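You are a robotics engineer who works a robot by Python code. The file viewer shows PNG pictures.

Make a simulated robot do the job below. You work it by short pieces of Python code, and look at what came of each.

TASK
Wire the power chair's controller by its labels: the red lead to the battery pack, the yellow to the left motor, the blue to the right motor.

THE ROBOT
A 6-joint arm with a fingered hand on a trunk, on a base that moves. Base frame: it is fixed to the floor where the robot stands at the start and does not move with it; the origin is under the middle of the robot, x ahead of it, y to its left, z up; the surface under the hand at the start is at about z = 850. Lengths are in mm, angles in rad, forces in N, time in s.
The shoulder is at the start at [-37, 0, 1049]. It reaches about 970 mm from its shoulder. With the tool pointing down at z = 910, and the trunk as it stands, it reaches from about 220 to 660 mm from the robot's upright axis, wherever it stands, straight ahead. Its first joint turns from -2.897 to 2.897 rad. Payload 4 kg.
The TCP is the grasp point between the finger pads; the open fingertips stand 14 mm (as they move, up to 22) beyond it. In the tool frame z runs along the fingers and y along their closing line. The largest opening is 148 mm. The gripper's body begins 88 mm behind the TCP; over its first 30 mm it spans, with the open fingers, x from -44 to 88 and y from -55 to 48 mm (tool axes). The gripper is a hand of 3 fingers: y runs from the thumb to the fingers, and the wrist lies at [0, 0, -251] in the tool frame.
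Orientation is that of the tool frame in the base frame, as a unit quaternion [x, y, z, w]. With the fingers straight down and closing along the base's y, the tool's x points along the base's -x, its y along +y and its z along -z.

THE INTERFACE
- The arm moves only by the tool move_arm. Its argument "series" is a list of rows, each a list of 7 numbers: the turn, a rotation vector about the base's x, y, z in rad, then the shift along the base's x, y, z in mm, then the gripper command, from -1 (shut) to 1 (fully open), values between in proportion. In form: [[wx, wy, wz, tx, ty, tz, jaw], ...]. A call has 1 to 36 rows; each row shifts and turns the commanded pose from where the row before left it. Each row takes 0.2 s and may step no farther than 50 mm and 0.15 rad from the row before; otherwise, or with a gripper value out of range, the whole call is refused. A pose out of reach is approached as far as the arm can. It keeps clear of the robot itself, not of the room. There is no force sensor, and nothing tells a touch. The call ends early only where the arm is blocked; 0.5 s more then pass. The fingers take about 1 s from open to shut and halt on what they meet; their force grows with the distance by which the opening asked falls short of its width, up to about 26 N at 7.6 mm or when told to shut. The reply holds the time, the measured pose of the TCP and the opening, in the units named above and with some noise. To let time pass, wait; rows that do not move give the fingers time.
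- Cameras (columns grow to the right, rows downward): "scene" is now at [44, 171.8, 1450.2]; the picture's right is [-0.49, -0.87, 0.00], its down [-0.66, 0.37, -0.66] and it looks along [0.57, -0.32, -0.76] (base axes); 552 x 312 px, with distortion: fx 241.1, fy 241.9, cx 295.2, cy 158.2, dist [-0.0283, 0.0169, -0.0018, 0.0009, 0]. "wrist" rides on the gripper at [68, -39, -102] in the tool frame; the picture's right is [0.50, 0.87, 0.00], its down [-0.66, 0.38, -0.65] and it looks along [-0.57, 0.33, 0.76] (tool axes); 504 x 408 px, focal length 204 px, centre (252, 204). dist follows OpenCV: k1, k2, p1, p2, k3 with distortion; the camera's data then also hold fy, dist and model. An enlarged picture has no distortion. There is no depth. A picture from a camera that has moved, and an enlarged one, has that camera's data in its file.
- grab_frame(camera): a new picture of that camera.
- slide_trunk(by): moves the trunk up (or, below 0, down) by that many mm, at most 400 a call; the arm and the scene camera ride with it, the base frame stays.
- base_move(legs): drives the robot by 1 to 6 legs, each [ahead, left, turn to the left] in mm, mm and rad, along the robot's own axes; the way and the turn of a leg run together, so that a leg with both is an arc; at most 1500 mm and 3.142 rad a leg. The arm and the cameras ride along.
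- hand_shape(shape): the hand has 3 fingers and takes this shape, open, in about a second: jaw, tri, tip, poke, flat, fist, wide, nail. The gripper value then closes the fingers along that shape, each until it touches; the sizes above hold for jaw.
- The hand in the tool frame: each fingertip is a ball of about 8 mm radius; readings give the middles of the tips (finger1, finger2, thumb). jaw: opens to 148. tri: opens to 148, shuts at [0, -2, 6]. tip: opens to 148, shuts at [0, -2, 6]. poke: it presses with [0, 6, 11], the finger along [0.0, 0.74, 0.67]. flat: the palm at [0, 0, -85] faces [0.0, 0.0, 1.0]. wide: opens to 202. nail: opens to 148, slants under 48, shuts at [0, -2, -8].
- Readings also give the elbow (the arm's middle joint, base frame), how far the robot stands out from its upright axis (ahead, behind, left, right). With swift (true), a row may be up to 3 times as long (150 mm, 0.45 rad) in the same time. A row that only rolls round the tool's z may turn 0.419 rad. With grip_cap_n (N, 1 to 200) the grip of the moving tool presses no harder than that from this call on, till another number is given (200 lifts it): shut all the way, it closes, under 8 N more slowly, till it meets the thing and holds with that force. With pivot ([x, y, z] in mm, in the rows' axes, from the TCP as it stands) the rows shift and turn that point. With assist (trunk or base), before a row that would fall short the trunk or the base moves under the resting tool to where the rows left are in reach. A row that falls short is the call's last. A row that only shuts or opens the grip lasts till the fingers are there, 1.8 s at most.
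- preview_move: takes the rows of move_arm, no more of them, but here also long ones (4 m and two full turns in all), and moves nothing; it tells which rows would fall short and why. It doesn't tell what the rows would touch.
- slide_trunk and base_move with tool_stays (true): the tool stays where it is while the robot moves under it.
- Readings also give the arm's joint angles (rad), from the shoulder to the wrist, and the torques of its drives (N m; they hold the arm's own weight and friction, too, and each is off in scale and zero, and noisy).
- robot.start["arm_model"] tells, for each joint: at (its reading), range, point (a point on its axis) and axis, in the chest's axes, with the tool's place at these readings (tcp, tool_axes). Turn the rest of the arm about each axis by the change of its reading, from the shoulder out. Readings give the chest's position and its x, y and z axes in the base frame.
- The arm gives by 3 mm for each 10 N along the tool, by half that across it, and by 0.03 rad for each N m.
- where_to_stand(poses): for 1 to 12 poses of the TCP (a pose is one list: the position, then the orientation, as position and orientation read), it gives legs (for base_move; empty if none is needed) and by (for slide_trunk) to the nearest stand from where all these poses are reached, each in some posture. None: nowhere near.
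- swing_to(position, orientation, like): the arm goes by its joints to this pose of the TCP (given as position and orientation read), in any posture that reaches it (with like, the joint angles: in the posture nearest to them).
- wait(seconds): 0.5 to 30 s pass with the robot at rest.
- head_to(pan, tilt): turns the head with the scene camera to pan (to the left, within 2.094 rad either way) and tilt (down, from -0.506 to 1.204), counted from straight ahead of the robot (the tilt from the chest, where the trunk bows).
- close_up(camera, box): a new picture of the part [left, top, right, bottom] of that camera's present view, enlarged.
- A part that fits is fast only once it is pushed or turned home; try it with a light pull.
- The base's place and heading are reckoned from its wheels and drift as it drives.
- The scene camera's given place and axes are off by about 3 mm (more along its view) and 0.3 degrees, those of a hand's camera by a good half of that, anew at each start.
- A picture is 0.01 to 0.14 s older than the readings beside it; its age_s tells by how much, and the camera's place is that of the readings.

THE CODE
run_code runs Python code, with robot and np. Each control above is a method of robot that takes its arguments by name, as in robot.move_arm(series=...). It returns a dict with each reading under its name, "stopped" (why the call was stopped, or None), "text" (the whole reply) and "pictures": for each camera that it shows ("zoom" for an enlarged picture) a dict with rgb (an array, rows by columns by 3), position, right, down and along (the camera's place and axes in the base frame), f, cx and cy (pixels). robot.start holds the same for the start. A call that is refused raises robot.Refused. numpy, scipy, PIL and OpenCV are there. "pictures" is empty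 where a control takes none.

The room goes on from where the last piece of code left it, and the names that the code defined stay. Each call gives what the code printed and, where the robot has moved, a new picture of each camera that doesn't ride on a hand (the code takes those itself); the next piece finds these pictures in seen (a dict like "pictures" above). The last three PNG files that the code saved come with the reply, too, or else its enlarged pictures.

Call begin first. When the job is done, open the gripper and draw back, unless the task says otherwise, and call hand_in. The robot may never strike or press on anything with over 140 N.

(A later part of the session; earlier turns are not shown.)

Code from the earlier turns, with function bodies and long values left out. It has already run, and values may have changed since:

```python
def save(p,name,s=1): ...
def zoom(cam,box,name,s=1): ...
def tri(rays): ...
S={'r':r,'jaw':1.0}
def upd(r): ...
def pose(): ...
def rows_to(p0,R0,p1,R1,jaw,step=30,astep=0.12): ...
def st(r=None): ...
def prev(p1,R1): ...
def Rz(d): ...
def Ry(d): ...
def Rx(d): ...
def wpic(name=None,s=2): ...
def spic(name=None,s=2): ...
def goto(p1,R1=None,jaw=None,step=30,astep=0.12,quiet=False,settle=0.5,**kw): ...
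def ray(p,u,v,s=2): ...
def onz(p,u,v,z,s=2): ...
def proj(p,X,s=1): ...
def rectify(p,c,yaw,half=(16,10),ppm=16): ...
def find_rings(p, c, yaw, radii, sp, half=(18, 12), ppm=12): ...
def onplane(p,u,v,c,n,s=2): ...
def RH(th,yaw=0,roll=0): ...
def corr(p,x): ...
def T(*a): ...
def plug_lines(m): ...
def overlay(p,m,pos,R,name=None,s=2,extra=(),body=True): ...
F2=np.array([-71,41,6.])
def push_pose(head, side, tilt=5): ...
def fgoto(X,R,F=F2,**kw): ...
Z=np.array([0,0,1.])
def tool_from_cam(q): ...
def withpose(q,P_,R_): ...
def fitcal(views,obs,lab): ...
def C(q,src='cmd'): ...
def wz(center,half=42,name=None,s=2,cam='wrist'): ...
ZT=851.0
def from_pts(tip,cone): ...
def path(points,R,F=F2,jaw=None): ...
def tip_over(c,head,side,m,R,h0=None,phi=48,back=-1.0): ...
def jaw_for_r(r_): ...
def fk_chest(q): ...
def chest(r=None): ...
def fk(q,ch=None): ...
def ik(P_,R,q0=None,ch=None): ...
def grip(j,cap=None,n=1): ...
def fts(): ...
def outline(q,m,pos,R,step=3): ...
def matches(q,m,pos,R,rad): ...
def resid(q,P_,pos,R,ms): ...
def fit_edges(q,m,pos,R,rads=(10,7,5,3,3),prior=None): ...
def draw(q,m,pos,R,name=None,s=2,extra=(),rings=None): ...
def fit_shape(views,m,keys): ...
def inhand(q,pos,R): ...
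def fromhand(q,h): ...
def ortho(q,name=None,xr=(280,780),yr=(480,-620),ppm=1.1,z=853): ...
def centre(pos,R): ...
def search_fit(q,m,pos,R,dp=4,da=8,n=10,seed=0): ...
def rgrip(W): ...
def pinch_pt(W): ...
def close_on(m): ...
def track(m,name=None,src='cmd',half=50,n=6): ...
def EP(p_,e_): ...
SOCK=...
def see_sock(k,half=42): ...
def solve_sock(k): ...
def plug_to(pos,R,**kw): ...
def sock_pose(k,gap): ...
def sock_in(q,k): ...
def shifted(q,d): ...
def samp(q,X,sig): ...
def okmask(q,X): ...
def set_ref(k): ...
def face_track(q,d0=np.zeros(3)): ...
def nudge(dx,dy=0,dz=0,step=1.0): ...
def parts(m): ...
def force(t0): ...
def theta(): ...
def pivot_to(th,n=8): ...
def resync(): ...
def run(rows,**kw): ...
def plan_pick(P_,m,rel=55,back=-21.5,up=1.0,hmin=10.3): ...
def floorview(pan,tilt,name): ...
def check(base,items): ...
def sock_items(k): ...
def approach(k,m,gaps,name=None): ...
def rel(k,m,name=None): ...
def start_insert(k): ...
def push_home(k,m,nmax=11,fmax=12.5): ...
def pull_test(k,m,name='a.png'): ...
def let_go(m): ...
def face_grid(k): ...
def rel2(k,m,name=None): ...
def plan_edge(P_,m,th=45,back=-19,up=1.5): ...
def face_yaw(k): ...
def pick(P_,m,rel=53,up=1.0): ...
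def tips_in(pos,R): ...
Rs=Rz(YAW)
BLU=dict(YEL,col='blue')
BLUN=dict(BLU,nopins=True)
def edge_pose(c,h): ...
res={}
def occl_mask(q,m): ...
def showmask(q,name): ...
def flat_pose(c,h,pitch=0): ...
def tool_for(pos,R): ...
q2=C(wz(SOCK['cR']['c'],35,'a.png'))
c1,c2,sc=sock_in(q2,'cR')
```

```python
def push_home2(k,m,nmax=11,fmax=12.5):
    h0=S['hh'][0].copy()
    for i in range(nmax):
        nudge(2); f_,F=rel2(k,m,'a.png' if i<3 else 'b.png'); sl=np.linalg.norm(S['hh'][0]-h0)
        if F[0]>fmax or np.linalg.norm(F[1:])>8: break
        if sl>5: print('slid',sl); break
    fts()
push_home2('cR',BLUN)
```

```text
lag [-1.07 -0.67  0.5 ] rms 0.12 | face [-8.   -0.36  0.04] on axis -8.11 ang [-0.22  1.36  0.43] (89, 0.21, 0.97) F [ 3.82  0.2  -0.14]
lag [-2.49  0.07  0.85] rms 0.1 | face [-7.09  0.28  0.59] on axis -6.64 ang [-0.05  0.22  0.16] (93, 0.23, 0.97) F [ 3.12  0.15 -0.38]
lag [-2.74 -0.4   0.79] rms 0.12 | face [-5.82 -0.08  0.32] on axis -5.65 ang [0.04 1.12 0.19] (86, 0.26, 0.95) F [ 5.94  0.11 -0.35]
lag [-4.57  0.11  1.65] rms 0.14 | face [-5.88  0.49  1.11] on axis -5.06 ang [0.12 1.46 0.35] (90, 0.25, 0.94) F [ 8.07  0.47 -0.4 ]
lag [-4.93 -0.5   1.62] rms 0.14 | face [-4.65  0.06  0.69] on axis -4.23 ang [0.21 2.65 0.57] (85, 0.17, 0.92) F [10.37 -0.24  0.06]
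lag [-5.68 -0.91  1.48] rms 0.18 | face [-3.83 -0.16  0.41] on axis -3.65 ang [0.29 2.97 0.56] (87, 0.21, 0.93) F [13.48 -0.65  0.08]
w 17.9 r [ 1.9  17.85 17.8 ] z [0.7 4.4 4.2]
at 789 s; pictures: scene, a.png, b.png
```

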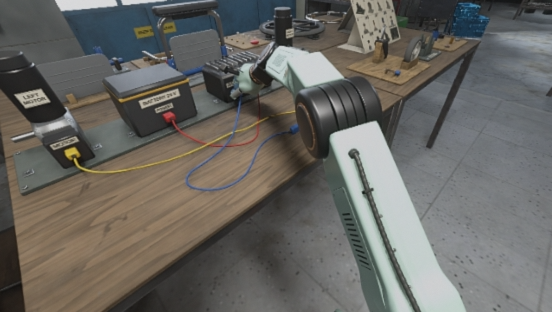

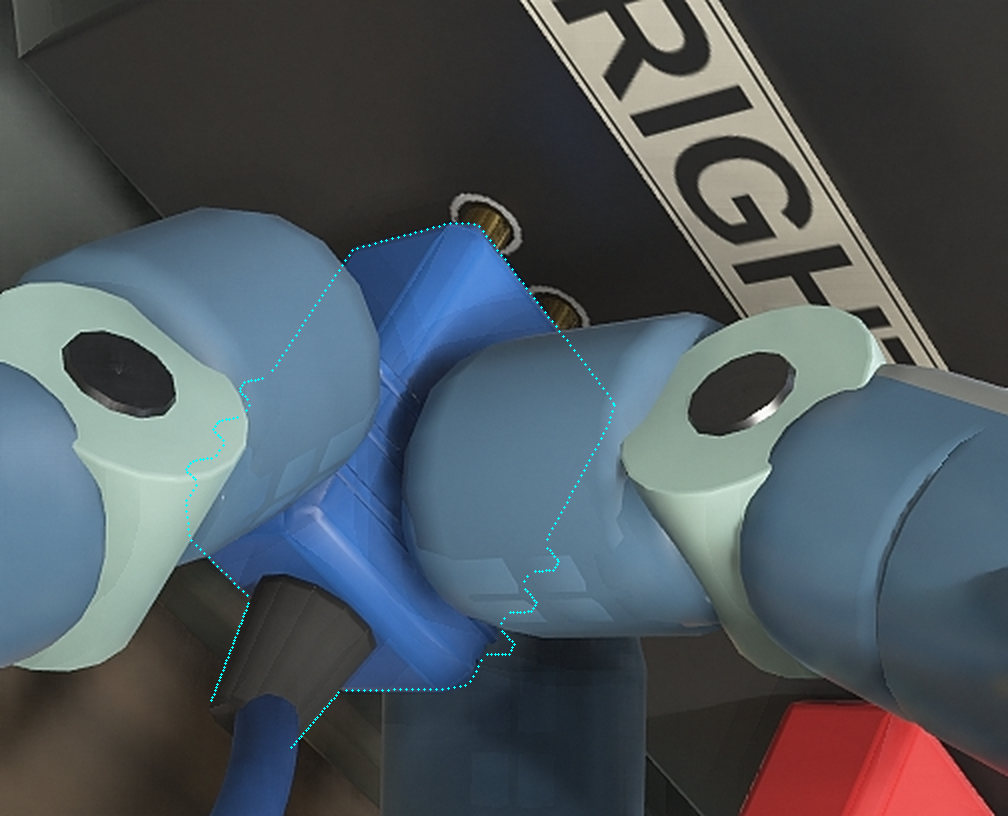

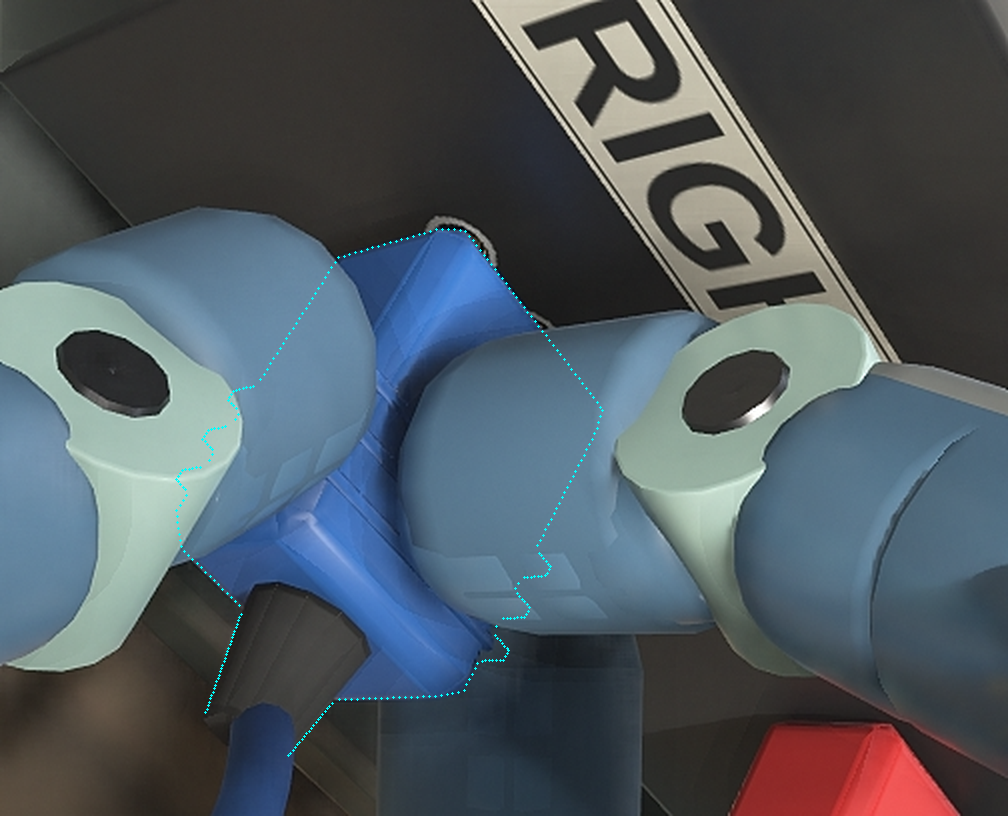

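```python
nudge(0,0,-1.3); f_,F=rel2('cR',BLUN)
for i in range(5):
    nudge(1.5,0,-0.3 if i<2 else 0); f_,F=rel2('cR',BLUN,'a.png')
    if F[0]>17 or (S['depth']>-0.5 and F[0]>12.5): break
fts()
```

```text
lag [-4.52 -0.1   2.43] rms 0.19 | face [-2.    0.43  0.82] on axis -1.35 ang [0.12 0.83 0.08] (98, 0.21, 0.95) F [ 7.91  0.98 -0.38]
lag [-4.44 -0.29  2.7 ] rms 0.19 | face [-0.56  0.38  0.87] on axis 0.09 ang [0.38 0.78 0.12] (101, 0.2, 0.96) F [ 8.28 -0.37 -0.28]
lag [-5.84 -0.28  3.14] rms 0.18 | face [-0.48  0.38  0.83] on axis 0.15 ang [0.58 0.44 0.12] (107, 0.23, 0.96) F [10.59 -0.59 -0.91]
lag [-7.1  -0.26  3.1 ] rms 0.21 | face [-0.53  0.41  0.86] on axis 0.12 ang [0.39 0.74 0.23] (99, 0.22, 0.95) F [12.54  0.54 -0.83]
w 17.9 r [ 3.3  17.51 17.41] z [0.4 5.1 4.9]
at 794 s; pictures: scene, a.png
```

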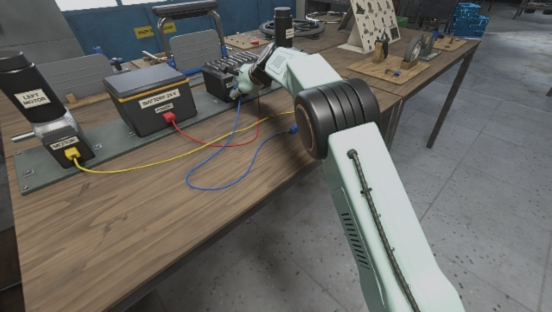

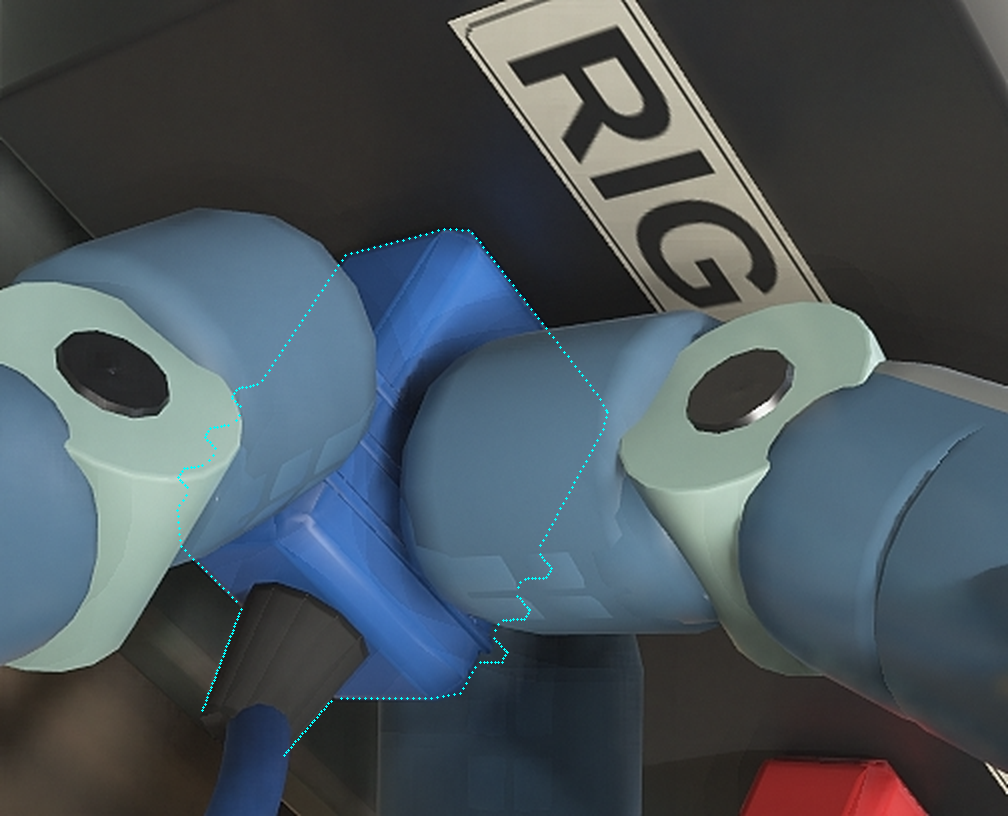

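```python
pull_test('cR',BLUN); fts()
if S['depth']>-0.6:
    let_go(BLU); goto(S['cp']+Rs.apply([-40,0,45]),step=12); spic('c.png')
```

```text
pull: lag [0.52 0.22 2.35] rms 0.2 | face [-0.79  0.53  0.67] on axis -0.18 ang [ 0.45 -0.87  0.03] (104, 0.19, 0.96) F [-5.31 -1.   -1.19]
press: lag [-6.38 -0.24  2.8 ] rms 0.21 | face [-0.27  0.21  0.56] on axis 0.14 ang [0.54 0.62 0.39] (103, 0.21, 0.94) F [10.54 -0.82 -1.92]
rest: lag [-2.37  0.2   2.66] rms 0.2 | face [-0.74  0.52  0.84] on axis -0.05 ang [ 0.37 -0.08  0.03] (106, 0.22, 0.97) F [ 0.51 -1.67 -2.52]
w 16.7 r [ 3.36 17.07 17.3 ] z [0.2 5.4 5.9]
w 31.2 r [24.44 24.42 23.41] z [5.7 5.2 5.8]
at [ 647.7 -132.1  952.8] err [-0.54 -1.74  1.44] [ 0.04 -0.12  0.1 ] j [0.461, 0.473, 0.0, 1.073, 0.927, 0.592, 0.115] w 31.2
at [ 606.3 -132.   997.7] err [-1.97 -0.28  1.34] [ 0.04 -0.12  0.1 ] j [0.506, 0.342, 0.0, 1.175, 0.934, 0.646, 0.11] w 31.2
at 822 s; pictures: scene, a.png, b.png, c.png
```

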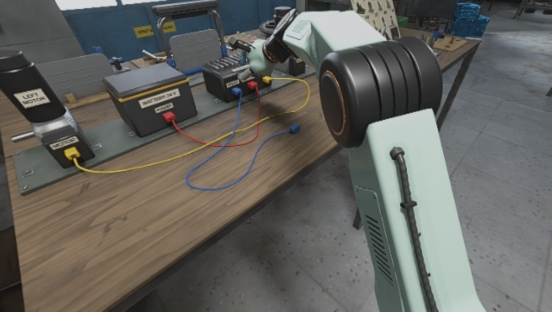

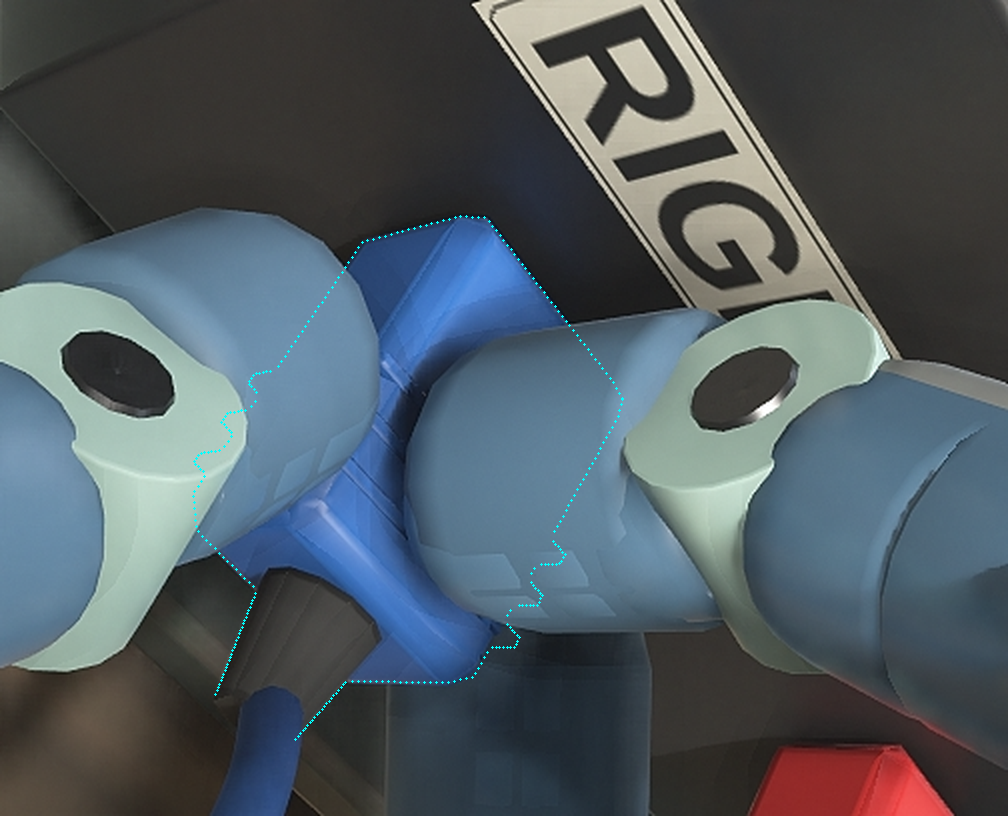

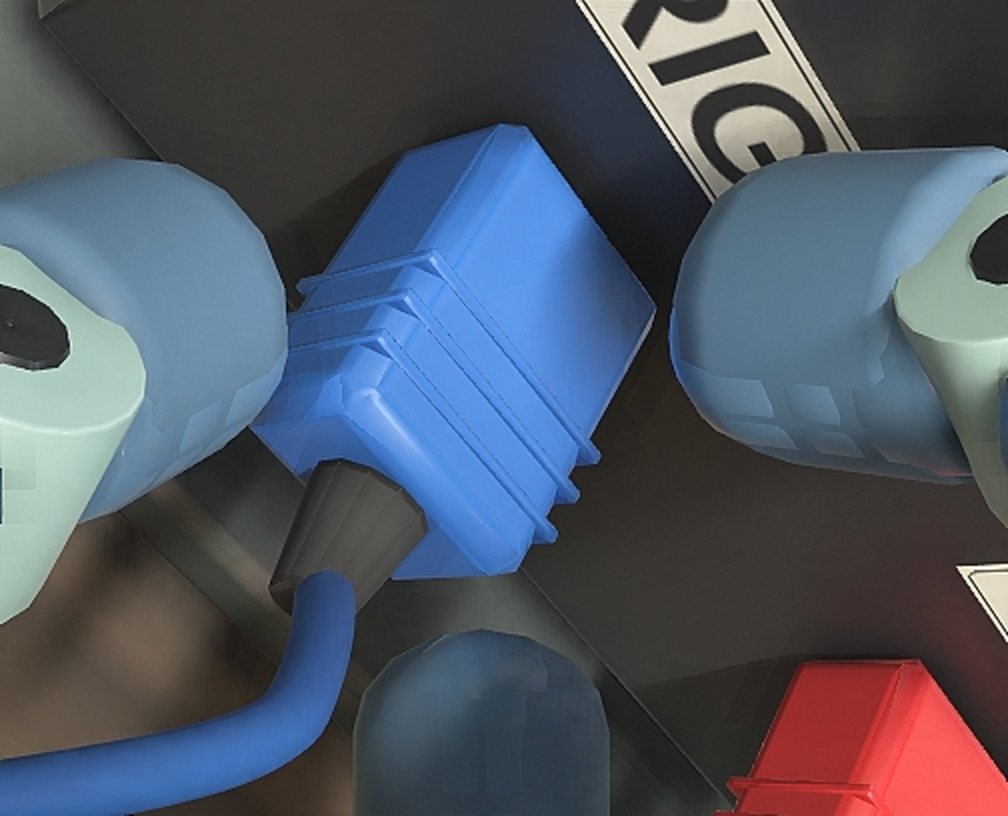

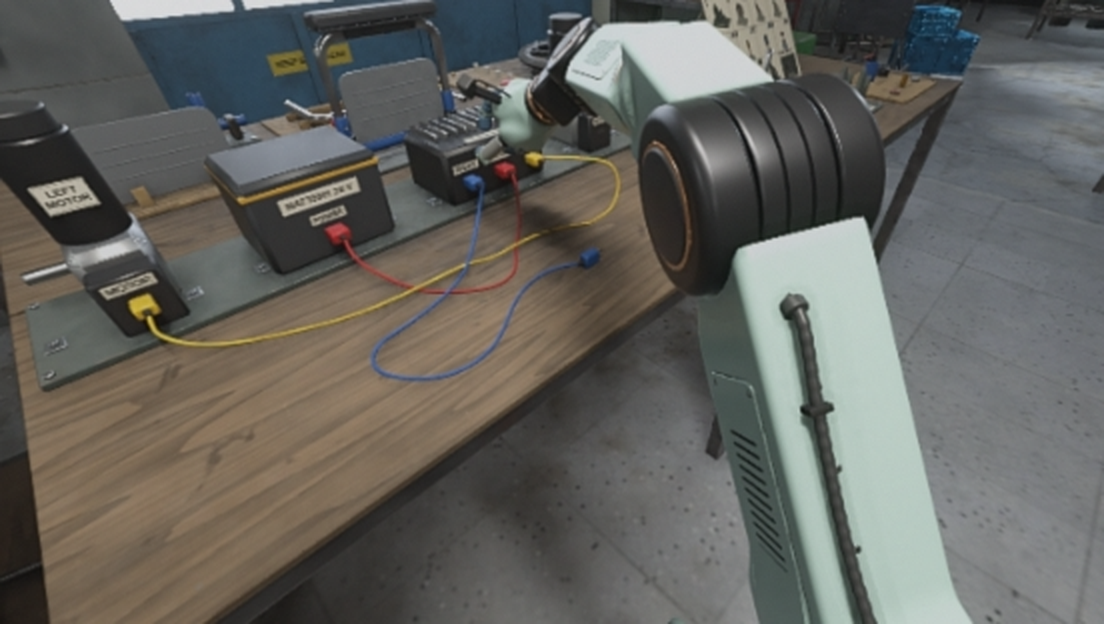

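```python
z=wz(np.array([420,-160,860.]),16,'a.png',cam='scene')
z2=robot.close_up(camera='scene',box=[130,50,400,203])['pictures']['zoom']
ortho(z2,'b.png',xr=(280,760),yr=(250,-420),ppm=1.5)
```

```text
at 822 s; pictures: a.png, b.png
```

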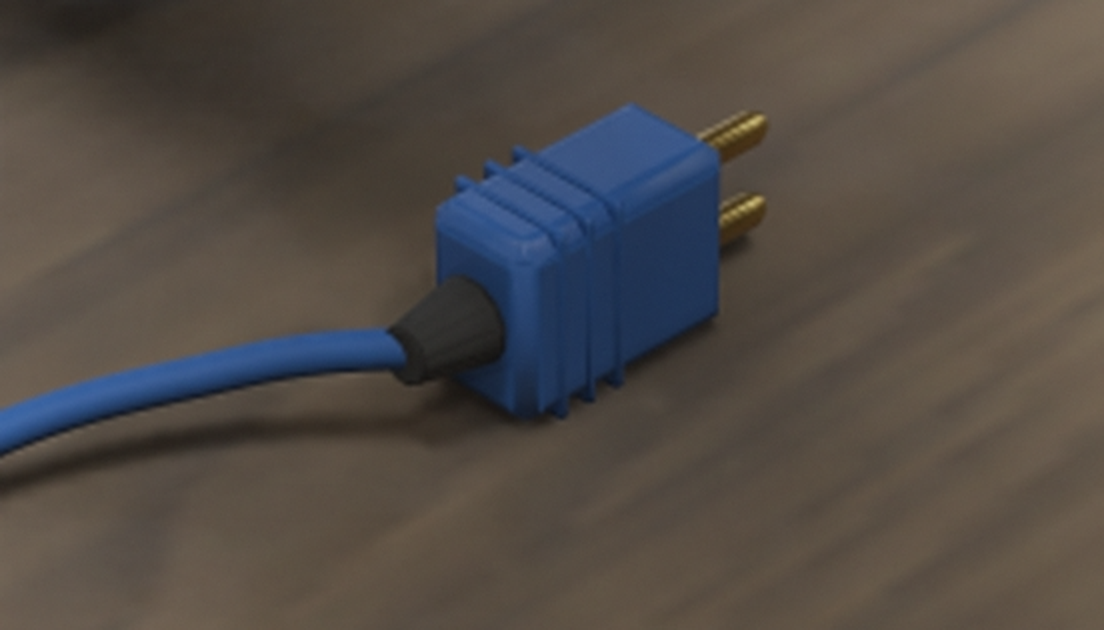

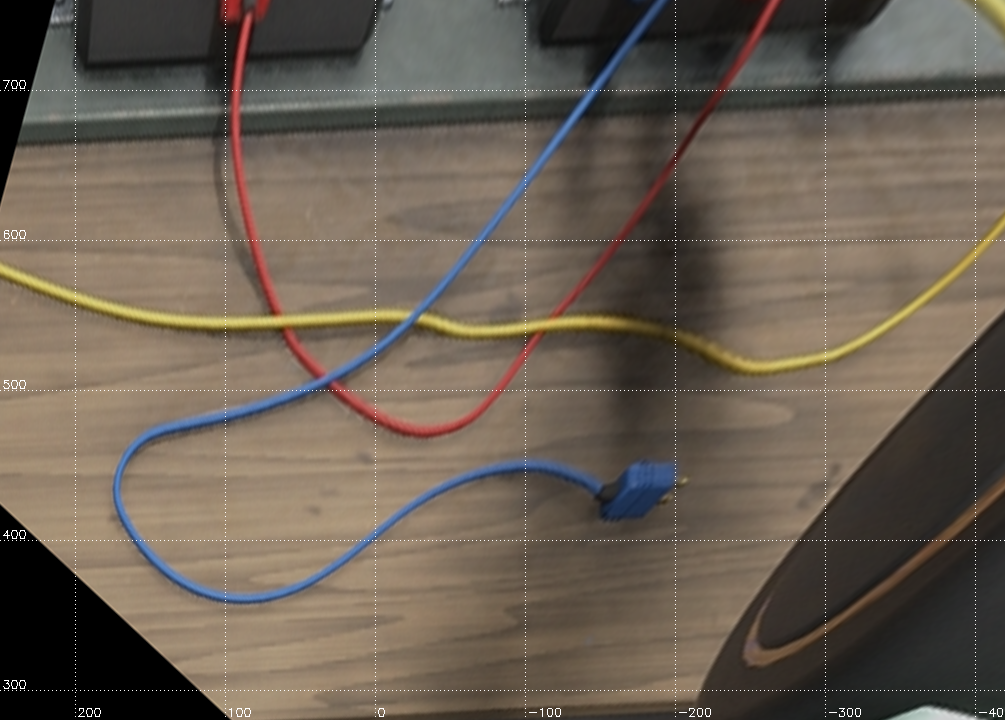

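```python
cN,hN=from_pts(onz(z,764,160,ZT+11),onz(z,398,355,ZT+11))
P=search_fit(z,BLU,*edge_pose(cN,hN),dp=2,da=4); print(centre(*P)); print(res['near'][0],centre(*res['near']))
hN=centre(*P)[1]; cN=centre(*res['near'])[0]
Rp=push_pose(hN,1,8)
for X in (cN+Z*70,cN+Z*50+[-20,0,0],cN+Z*15+[-20,0,0],cN+Z*22+[25,0,0],cN+Z*60+[25,0,0]):
    print(ik(X-Rp.apply(F2),Rp,[0.4,0.4,0,1.0,0,1.5,1.5],chest()))
for base in ((-116,108),(-150,108),(-116,160)):
    check(base,[('pick',cN+[18,6,12],RH(40,hN)),('pick',cN+[18,6,12],RH(53,hN))])
```

```text
len 52.647750722696216 head -88.9891034054329 centre [ 423.32 -165.43  862.  ]
fit [ 423.78 -180.6   861.65] [-88.32   0.16  89.91] (277, 0.2, 0.97)
(array([ 423.35, -165.61,  851.  ]), np.float64(-88.32442488875802))
[ 424.17 -173.68  859.7 ] (array([ 421.12, -158.99,  851.  ]), np.float64(-78.26247285317385))
(array([0.49, 0.78, 0.  , 0.21, 0.19, 1.8 , 1.65]), np.float64(5.313280077673355))
(array([0.5 , 0.58, 0.  , 0.66, 0.18, 1.56, 1.6 ]), np.float64(2.2160516535785905e-13))
(array([0.49, 0.55, 0.  , 0.82, 0.18, 1.44, 1.58]), np.float64(1.4852717313201268e-13))
(array([0.46, 0.85, 0.  , 0.21, 0.17, 1.72, 1.67]), np.float64(5.767962794642306))
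(array([0.47, 0.8 , 0.  , 0.21, 0.18, 1.75, 1.67]), np.float64(17.932315268367557))
base (-116, 108)
   pick [ 0.2   0.33  0.    1.35 -0.7   1.15  2.67] 0.0
   pick [ 0.12  0.35  0.    1.45 -0.99  1.18  2.92] 0.0
base (-150, 108)
   pick [ 0.19  0.43  0.    1.18 -0.69  1.21  2.63] 0.0
   pick [ 0.11  0.44  0.    1.28 -0.97  1.23  2.86] 0.0
base (-116, 160)
   pick [ 0.3   0.37  0.    1.29 -0.67  1.1   2.58] 0.0
   pick [ 0.22  0.37  0.    1.41 -0.98  1.11  2.85] 0.0
at 822 s; pictures: none, as the robot has not moved
```

```python
cN=np.array([421,-162,ZT])
goto(np.array([520,-135,1000.]),RH(30,-25),step=20,astep=0.1)
goto(np.array([440,-120,985.]),Rp,step=20,astep=0.1,jaw=1)
r=upd(robot.base_move(legs=[[55,-40,0]])); resync(); st()
fgoto(cN+Z*65+[-19,0,0],Rp,step=15)
q=C(wz(cN+Z*10,55)); P=search_fit(q,BLU,*edge_pose(cN-Z*2,hN),dp=3,da=4); draw(q,BLU,*P,'a.png'); print(centre(*P)); wpic('b.png')
```

```text
at [ 518.8 -137.5 1003. ] err [-1.2 -2.5  3. ] [ 0.07  0.2  -0.03] j [0.414, 0.312, 0.0, 0.956, 0.075, 1.126, 1.096] w 31.2
at [ 440.4 -121.7  987.3] err [ 0.4 -1.7  2.3] [-0.17 -0.07  0.35] j [0.489, 0.387, 0.0, 0.796, 0.18, 1.616, 1.611] w 147.6
resync [ 495.63 -162.42  985.55]
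t 828.1 p [496.9, -162.0, 985.9] q [0.968, -0.241, 0.066, -0.019] w 147.6 j [0.49, 0.389, 0.0, 0.794, 0.182, 1.618, 1.609] base [-61.0, 64.4, 0.001] trunk [-7.0, 310.0]
at [ 483.5 -159.2  933.8] err [1.18 0.44 0.45] [-0.1   0.04 -0.23] j [0.487, 0.304, 0.0, 1.089, 0.182, 1.41, 1.585] w 147.6
fit [ 422.21 -177.84  860.56] [-89.07   0.16  90.43] (319, 0.21, 0.97)
(array([ 421.96, -162.84,  851.  ]), np.float64(-89.06537690179016))
at 830 s; pictures: scene, a.png, b.png
```

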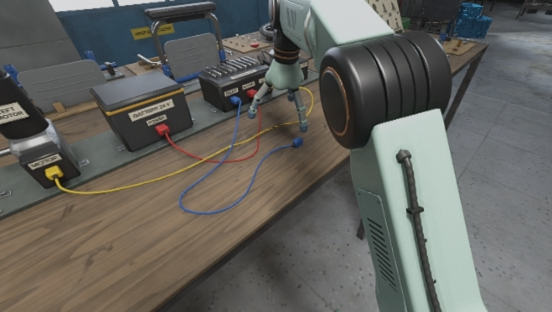

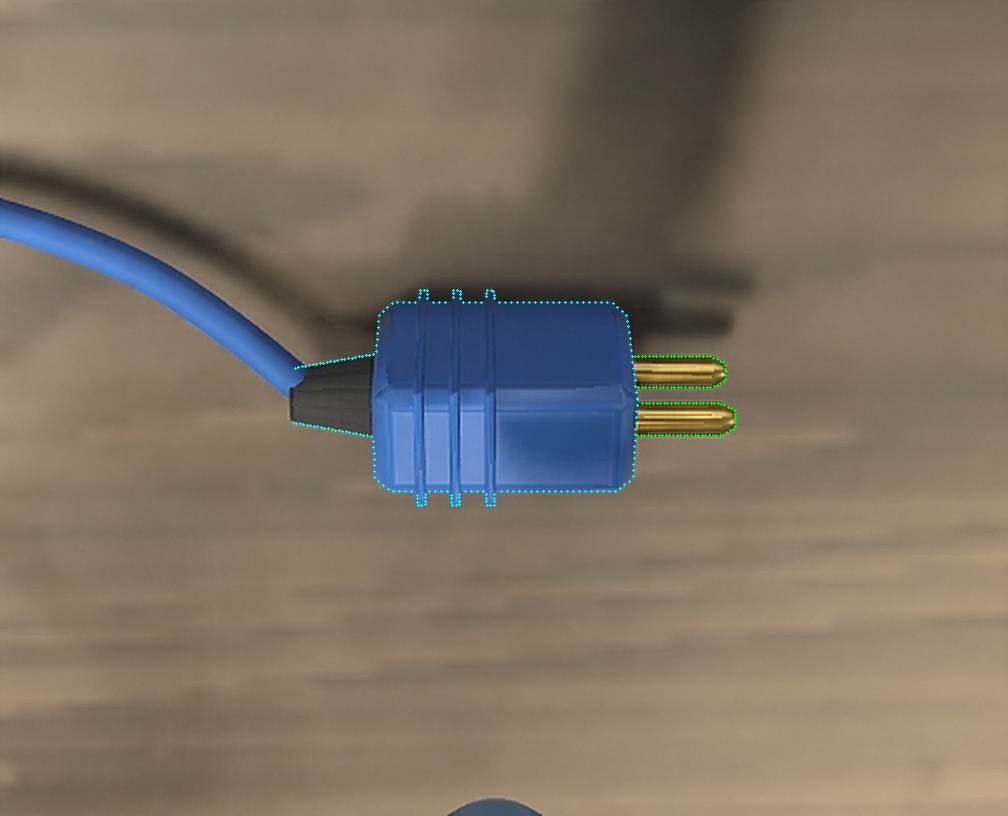

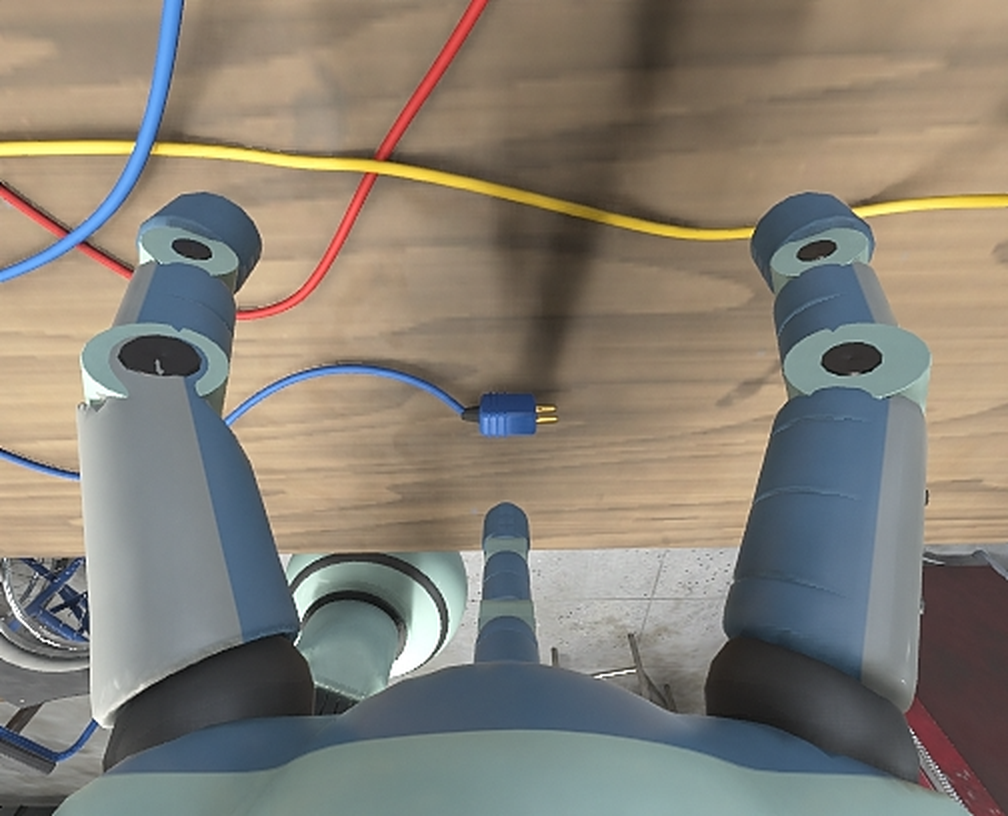

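```python
cN,hN=centre(*P); eN=Rz(hN).apply([0,1,0])
pts=[p_-Z*2 for p_ in tip_over(cN,hN,1,BLU,Rp,phi=84,h0=16.5)]
pts=[np.r_[p_[:2],min(p_[2],ZT+25)] for p_ in pts]
fgoto(pts[0]+Z*25,Rp,step=10); fgoto(pts[0],Rp,step=5)
path(pts[1:8],Rp); wz(cN+Z*15+eN*10,20,'a.png',cam='scene')
path(pts[8:],Rp); wz(cN+Z*15+eN*10,20,'b.png',cam='scene')
```

```text
at [ 483.1 -159.1  906.2] err [-0.17  0.7   1.35] [-0.1   0.04 -0.23] j [0.478, 0.302, 0.0, 1.173, 0.182, 1.328, 1.578] w 147.6
at [ 483.7 -158.8  880.6] err [0.43 1.   0.75] [ 0.04  0.13 -0.22] j [0.471, 0.307, 0.0, 1.237, 0.183, 1.258, 1.571] w 147.6
at 839 s; pictures: scene, a.png, b.png
```

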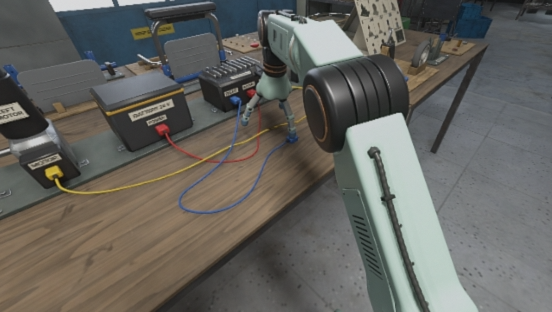

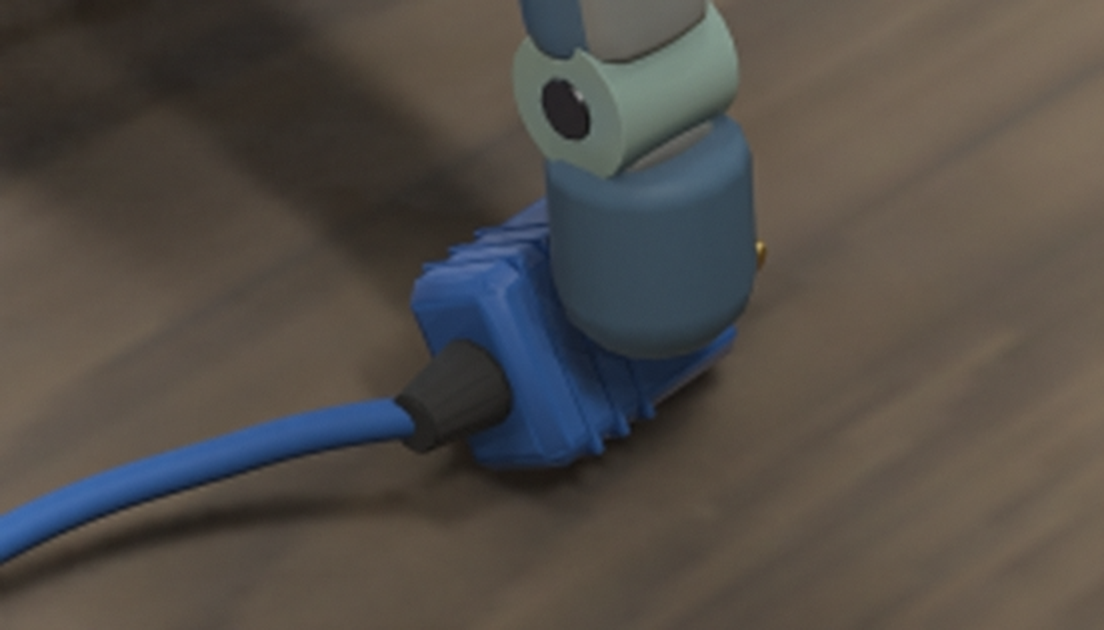

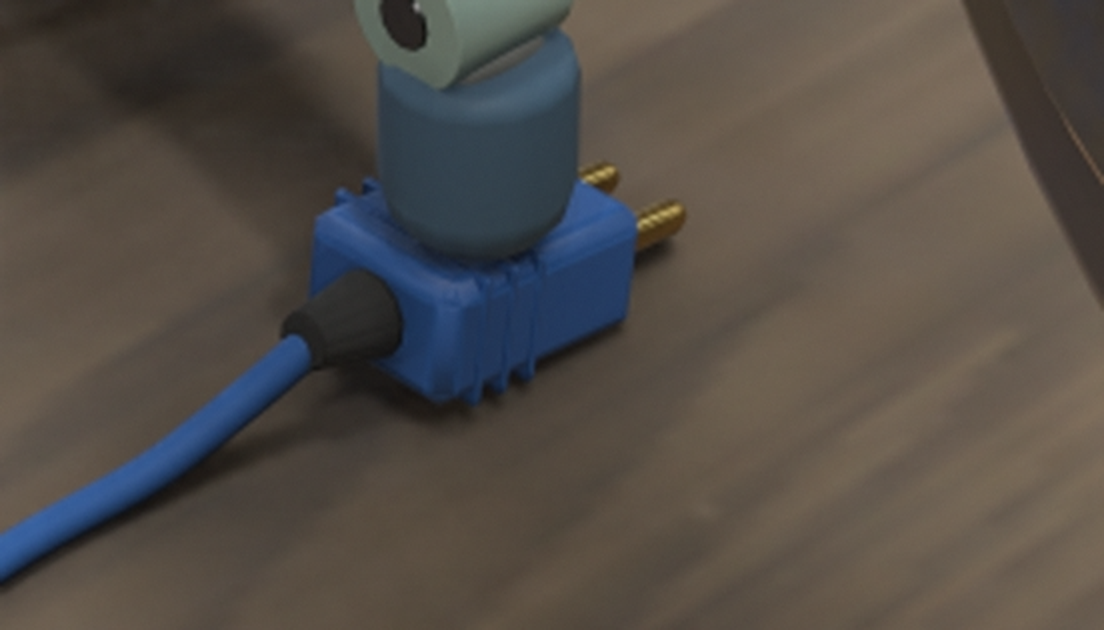

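```python
goto(S['cp']+Z*10,step=1.5); goto(S['cp']+Z*30+[-25,0,0],step=8); upd(robot.wait(seconds=1))
wz(cN+Z*15+eN*10,20,'a.png',cam='scene')
c0=cN+eN*19; q=C(wz(c0+Z*8,55)); Pf=search_fit(q,BLU,*flat_pose(c0,hN-3,10),dp=3,da=6,n=14); draw(q,BLU,*Pf,'b.png')
G,Rg,PP,jo=plan_pick(Pf,BLU,rel=53); print(G)
for base in ((-61,64),(-116,108),(-130,140)):
    check(base,[('pick',G,Rg),('up',G+Z*80,Rg)])
```

```text
at [ 526.1 -157.5  902.3] err [-0.53  1.59  0.55] [ 0.05  0.13 -0.33] j [0.44, 0.436, 0.0, 0.953, 0.166, 1.407, 1.63] w 147.4
at [ 502.1 -157.7  931.5] err [ 0.47  1.39 -0.25] [ 0.05  0.13 -0.33] j [0.466, 0.36, 0.0, 1.0, 0.175, 1.44, 1.611] w 147.4
fit [ 429.72 -182.24  857.54] [-78.93   3.58  33.76] (192, 0.69, 0.65)
[ 425.07 -161.34  860.34]
base (-61, 64)
   pick [ 0.1   0.08  0.    1.84 -1.03  0.98  2.95] 0.0
   up [ 0.11  0.    0.    1.71 -0.92  1.1   2.74] 0.0
base (-116, 108)
   pick [ 0.18  0.23  0.    1.62 -0.98  0.96  2.81] 0.0
   up [ 0.19  0.16  0.    1.48 -0.88  1.07  2.62] 0.0
base (-130, 140)
   pick [ 0.24  0.28  0.    1.53 -0.95  0.93  2.74] 0.0
   up [ 0.25  0.22  0.    1.39 -0.85  1.04  2.54] 0.0
at 844 s; pictures: scene, a.png, b.png
```

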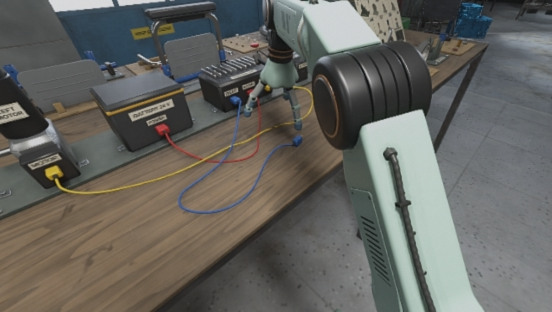

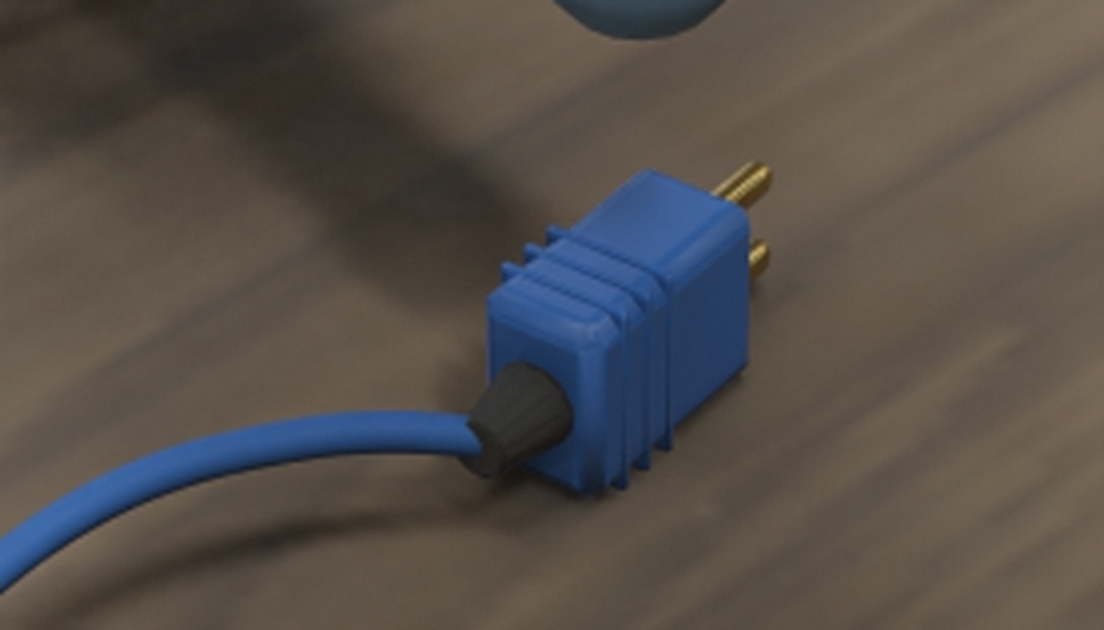

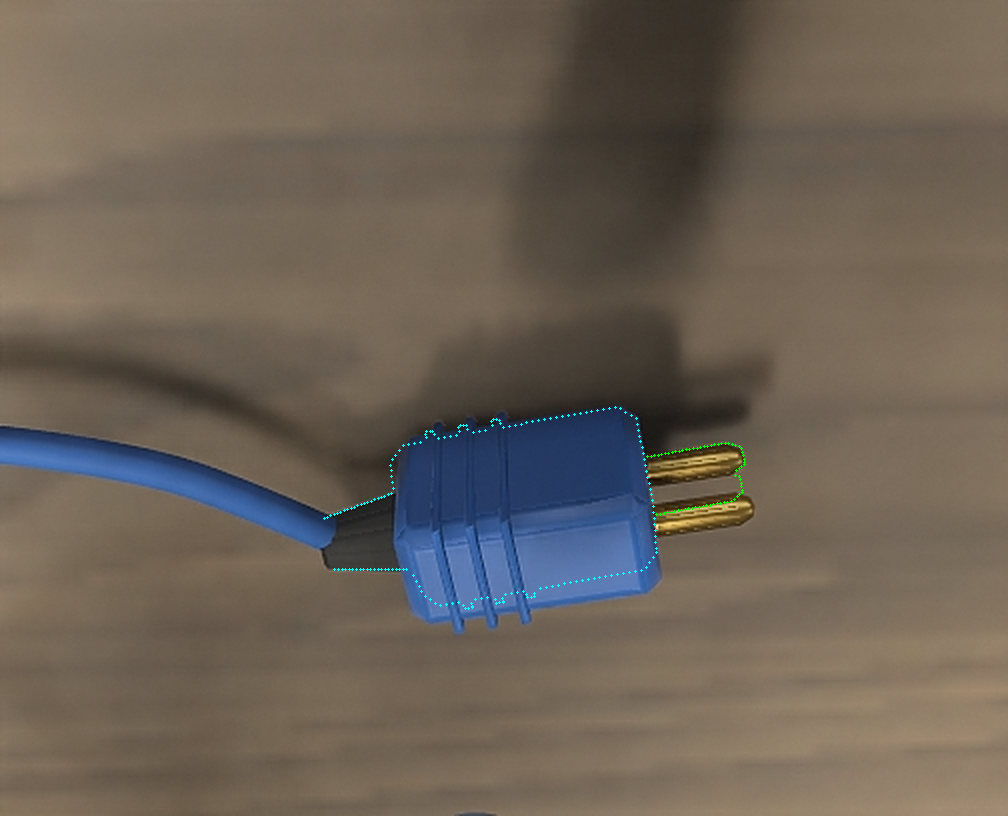

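```python
c_,h_=from_pts(onz(q,748,485,ZT+10),onz(q,326,545,ZT+10)); P=search_fit(q,BLU,*edge_pose(c_-Z*1.5,h_),dp=2,da=4); cN,hN=centre(*P); print(cN,hN)
eN=Rz(hN).apply([0,-1,0]); Rp=push_pose(hN,1,5)
pts=[p_-Z*2 for p_ in tip_over(cN,hN,-1,BLU,Rp,phi=84,h0=16.5)]
pts=[np.r_[p_[:2],min(p_[2],ZT+24.5)] for p_ in pts]
print([ (pts[0]+Rp.apply(np.array(f)-F2)).round() for f in ([71,41,6],[0,-82,6])])
fgoto(pts[0]-eN*2+Z*35,Rp,step=10,astep=0.05); fgoto(pts[0]-eN*2,Rp,step=5)
wz(cN+Z*15+eN*5,20,'c.png',cam='scene')
path(pts[:8],Rp); wz(cN+Z*15+eN*10,20,'a.png',cam='scene')
path(pts[8:],Rp); wz(cN+Z*15+eN*10,20,'b.png',cam='scene')
```

```text
len 51.94012923786789 head -78.76935401236291 centre [ 427.56 -167.51  861.  ]
fit [ 431.35 -182.12  861.56] [-78.37  -0.1   89.85] (314, 0.2, 0.94)
[ 428.33 -167.43  851.  ] -78.37163147128346
[array([ 581., -207.,  873.]), array([552., -68., 873.])]
at [ 527.6 -143.3  910.3] err [-0.58  2.55 -0.32] [-0.05  0.1   0.18] j [0.414, 0.48, 0.0, 0.843, 0.147, 1.522, 1.491] w 147.4
at [ 527.  -143.8  874.9] err [-1.18  2.05 -0.72] [-0.04  0.09  0.05] j [0.407, 0.468, 0.0, 0.963, 0.147, 1.414, 1.48] w 147.4
at 853 s; pictures: scene, c.png, a.png, b.png
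```

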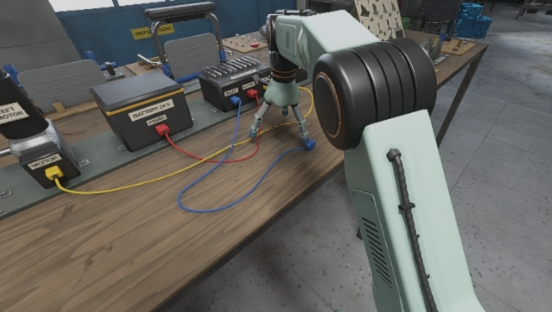

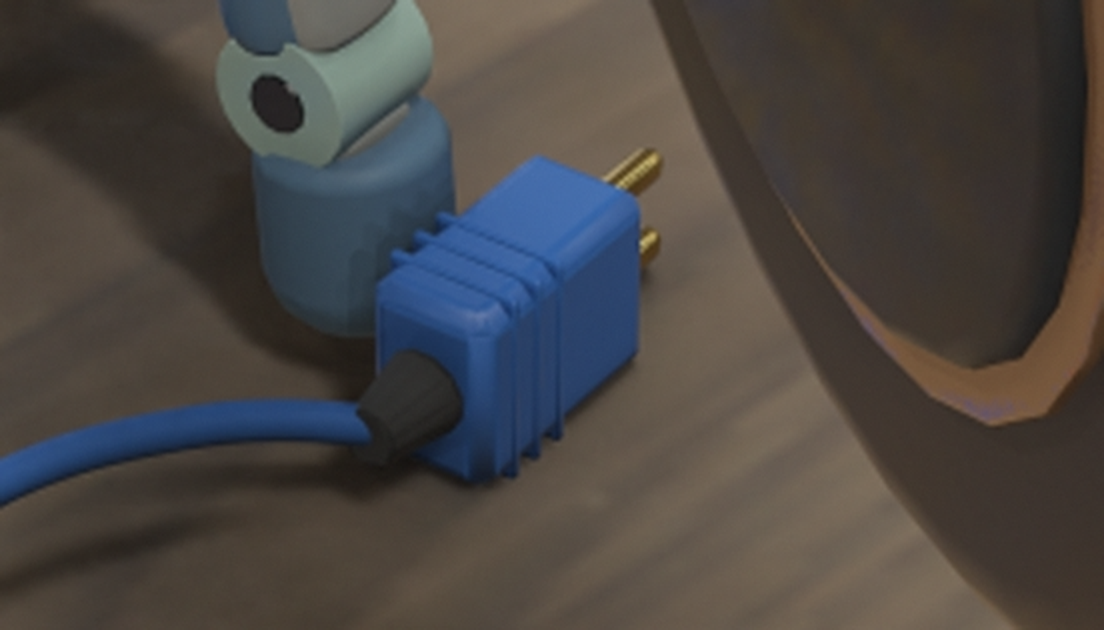

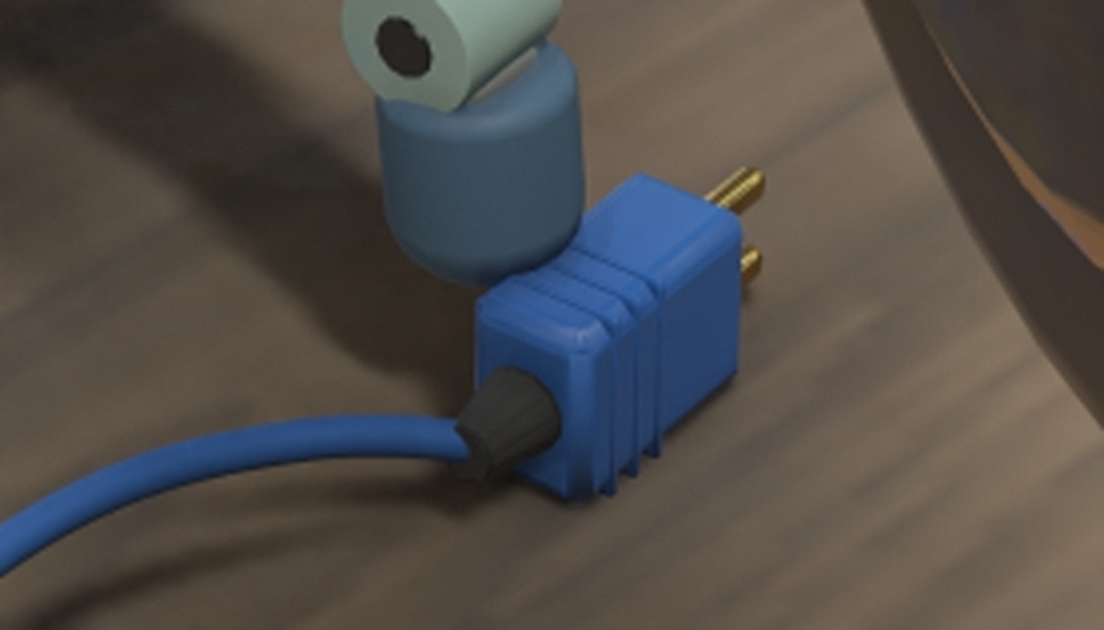

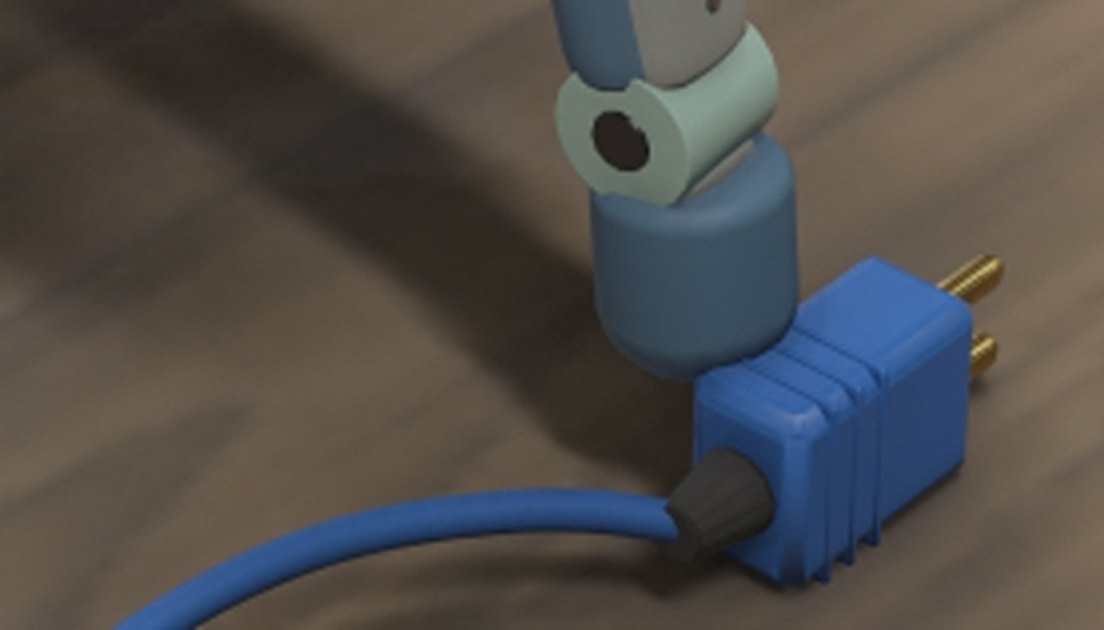

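```python
fgoto(pts[-1]-eN*10+Z*3,Rp,step=4); fgoto(pts[-1]-eN*8+Z*35,Rp,step=10)
c0=cN+eN*24; 
fgoto(c0+eN*22+Z*60,Rp,step=10)
q=C(wz(c0+Z*10,55)); P=search_fit(q,BLU,*edge_pose(c0-Z*1,hN),dp=3,da=4); cN,hN=centre(*P); print(cN,hN); draw(q,BLU,*P,'c.png')
eN=Rz(hN).apply([0,-1,0]); Rp=push_pose(hN,1,3)
zt=P[0][2]-11.3
pts=[p_+Z*(zt-ZT) for p_ in tip_over(cN,hN,-1,BLU,Rp,phi=84,h0=19.5)]
pts[0][2]=pts[1][2]
fgoto(pts[0]+Z*35,Rp,step=10,astep=0.05); fgoto(pts[0],Rp,step=5)
wz(cN+Z*15+eN*5,20,'a.png',cam='scene')
path(pts[1:6],Rp); wz(cN+Z*15+eN*5,20,'b.png',cam='scene')
```

```text
at [ 492.2 -151.4  890.7] err [-1.34  1.58  0.17] [-0.04  0.09  0.05] j [0.449, 0.367, 0.0, 1.103, 0.161, 1.382, 1.433] w 147.4
at [ 491.7 -150.9  921.3] err [ 0.12  2.48 -1.23] [-0.04  0.09  0.05] j [0.457, 0.363, 0.0, 1.019, 0.161, 1.471, 1.438] w 147.4
at [ 462.1 -158.7  922.2] err [-0.66  1.63 -1.92] [-0.04  0.09  0.05] j [0.494, 0.284, 0.0, 1.15, 0.173, 1.424, 1.393] w 147.4
fit [ 377.7  -202.44  833.75] [-77.83  -8.23  55.98] (46, 0.6, 0.65)
[ 374.57 -187.93  851.  ] -77.8342807457872
at [ 472.4 -164.4  889.1] err [-0.26  1.35  1.87] [-0.26  0.09 -0.14] j [0.476, 0.346, 0.0, 1.147, 0.141, 1.393, 1.4] w 147.4
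at [ 470.4 -162.7  862.5] err [-2.26  3.05 10.27] [-0.19  2.05  0.01] j [0.466, 0.374, 0.0, 1.171, 0.127, 1.368, 1.407] w 147.2
at 864 s; pictures: scene, c.png, a.png, b.png
```

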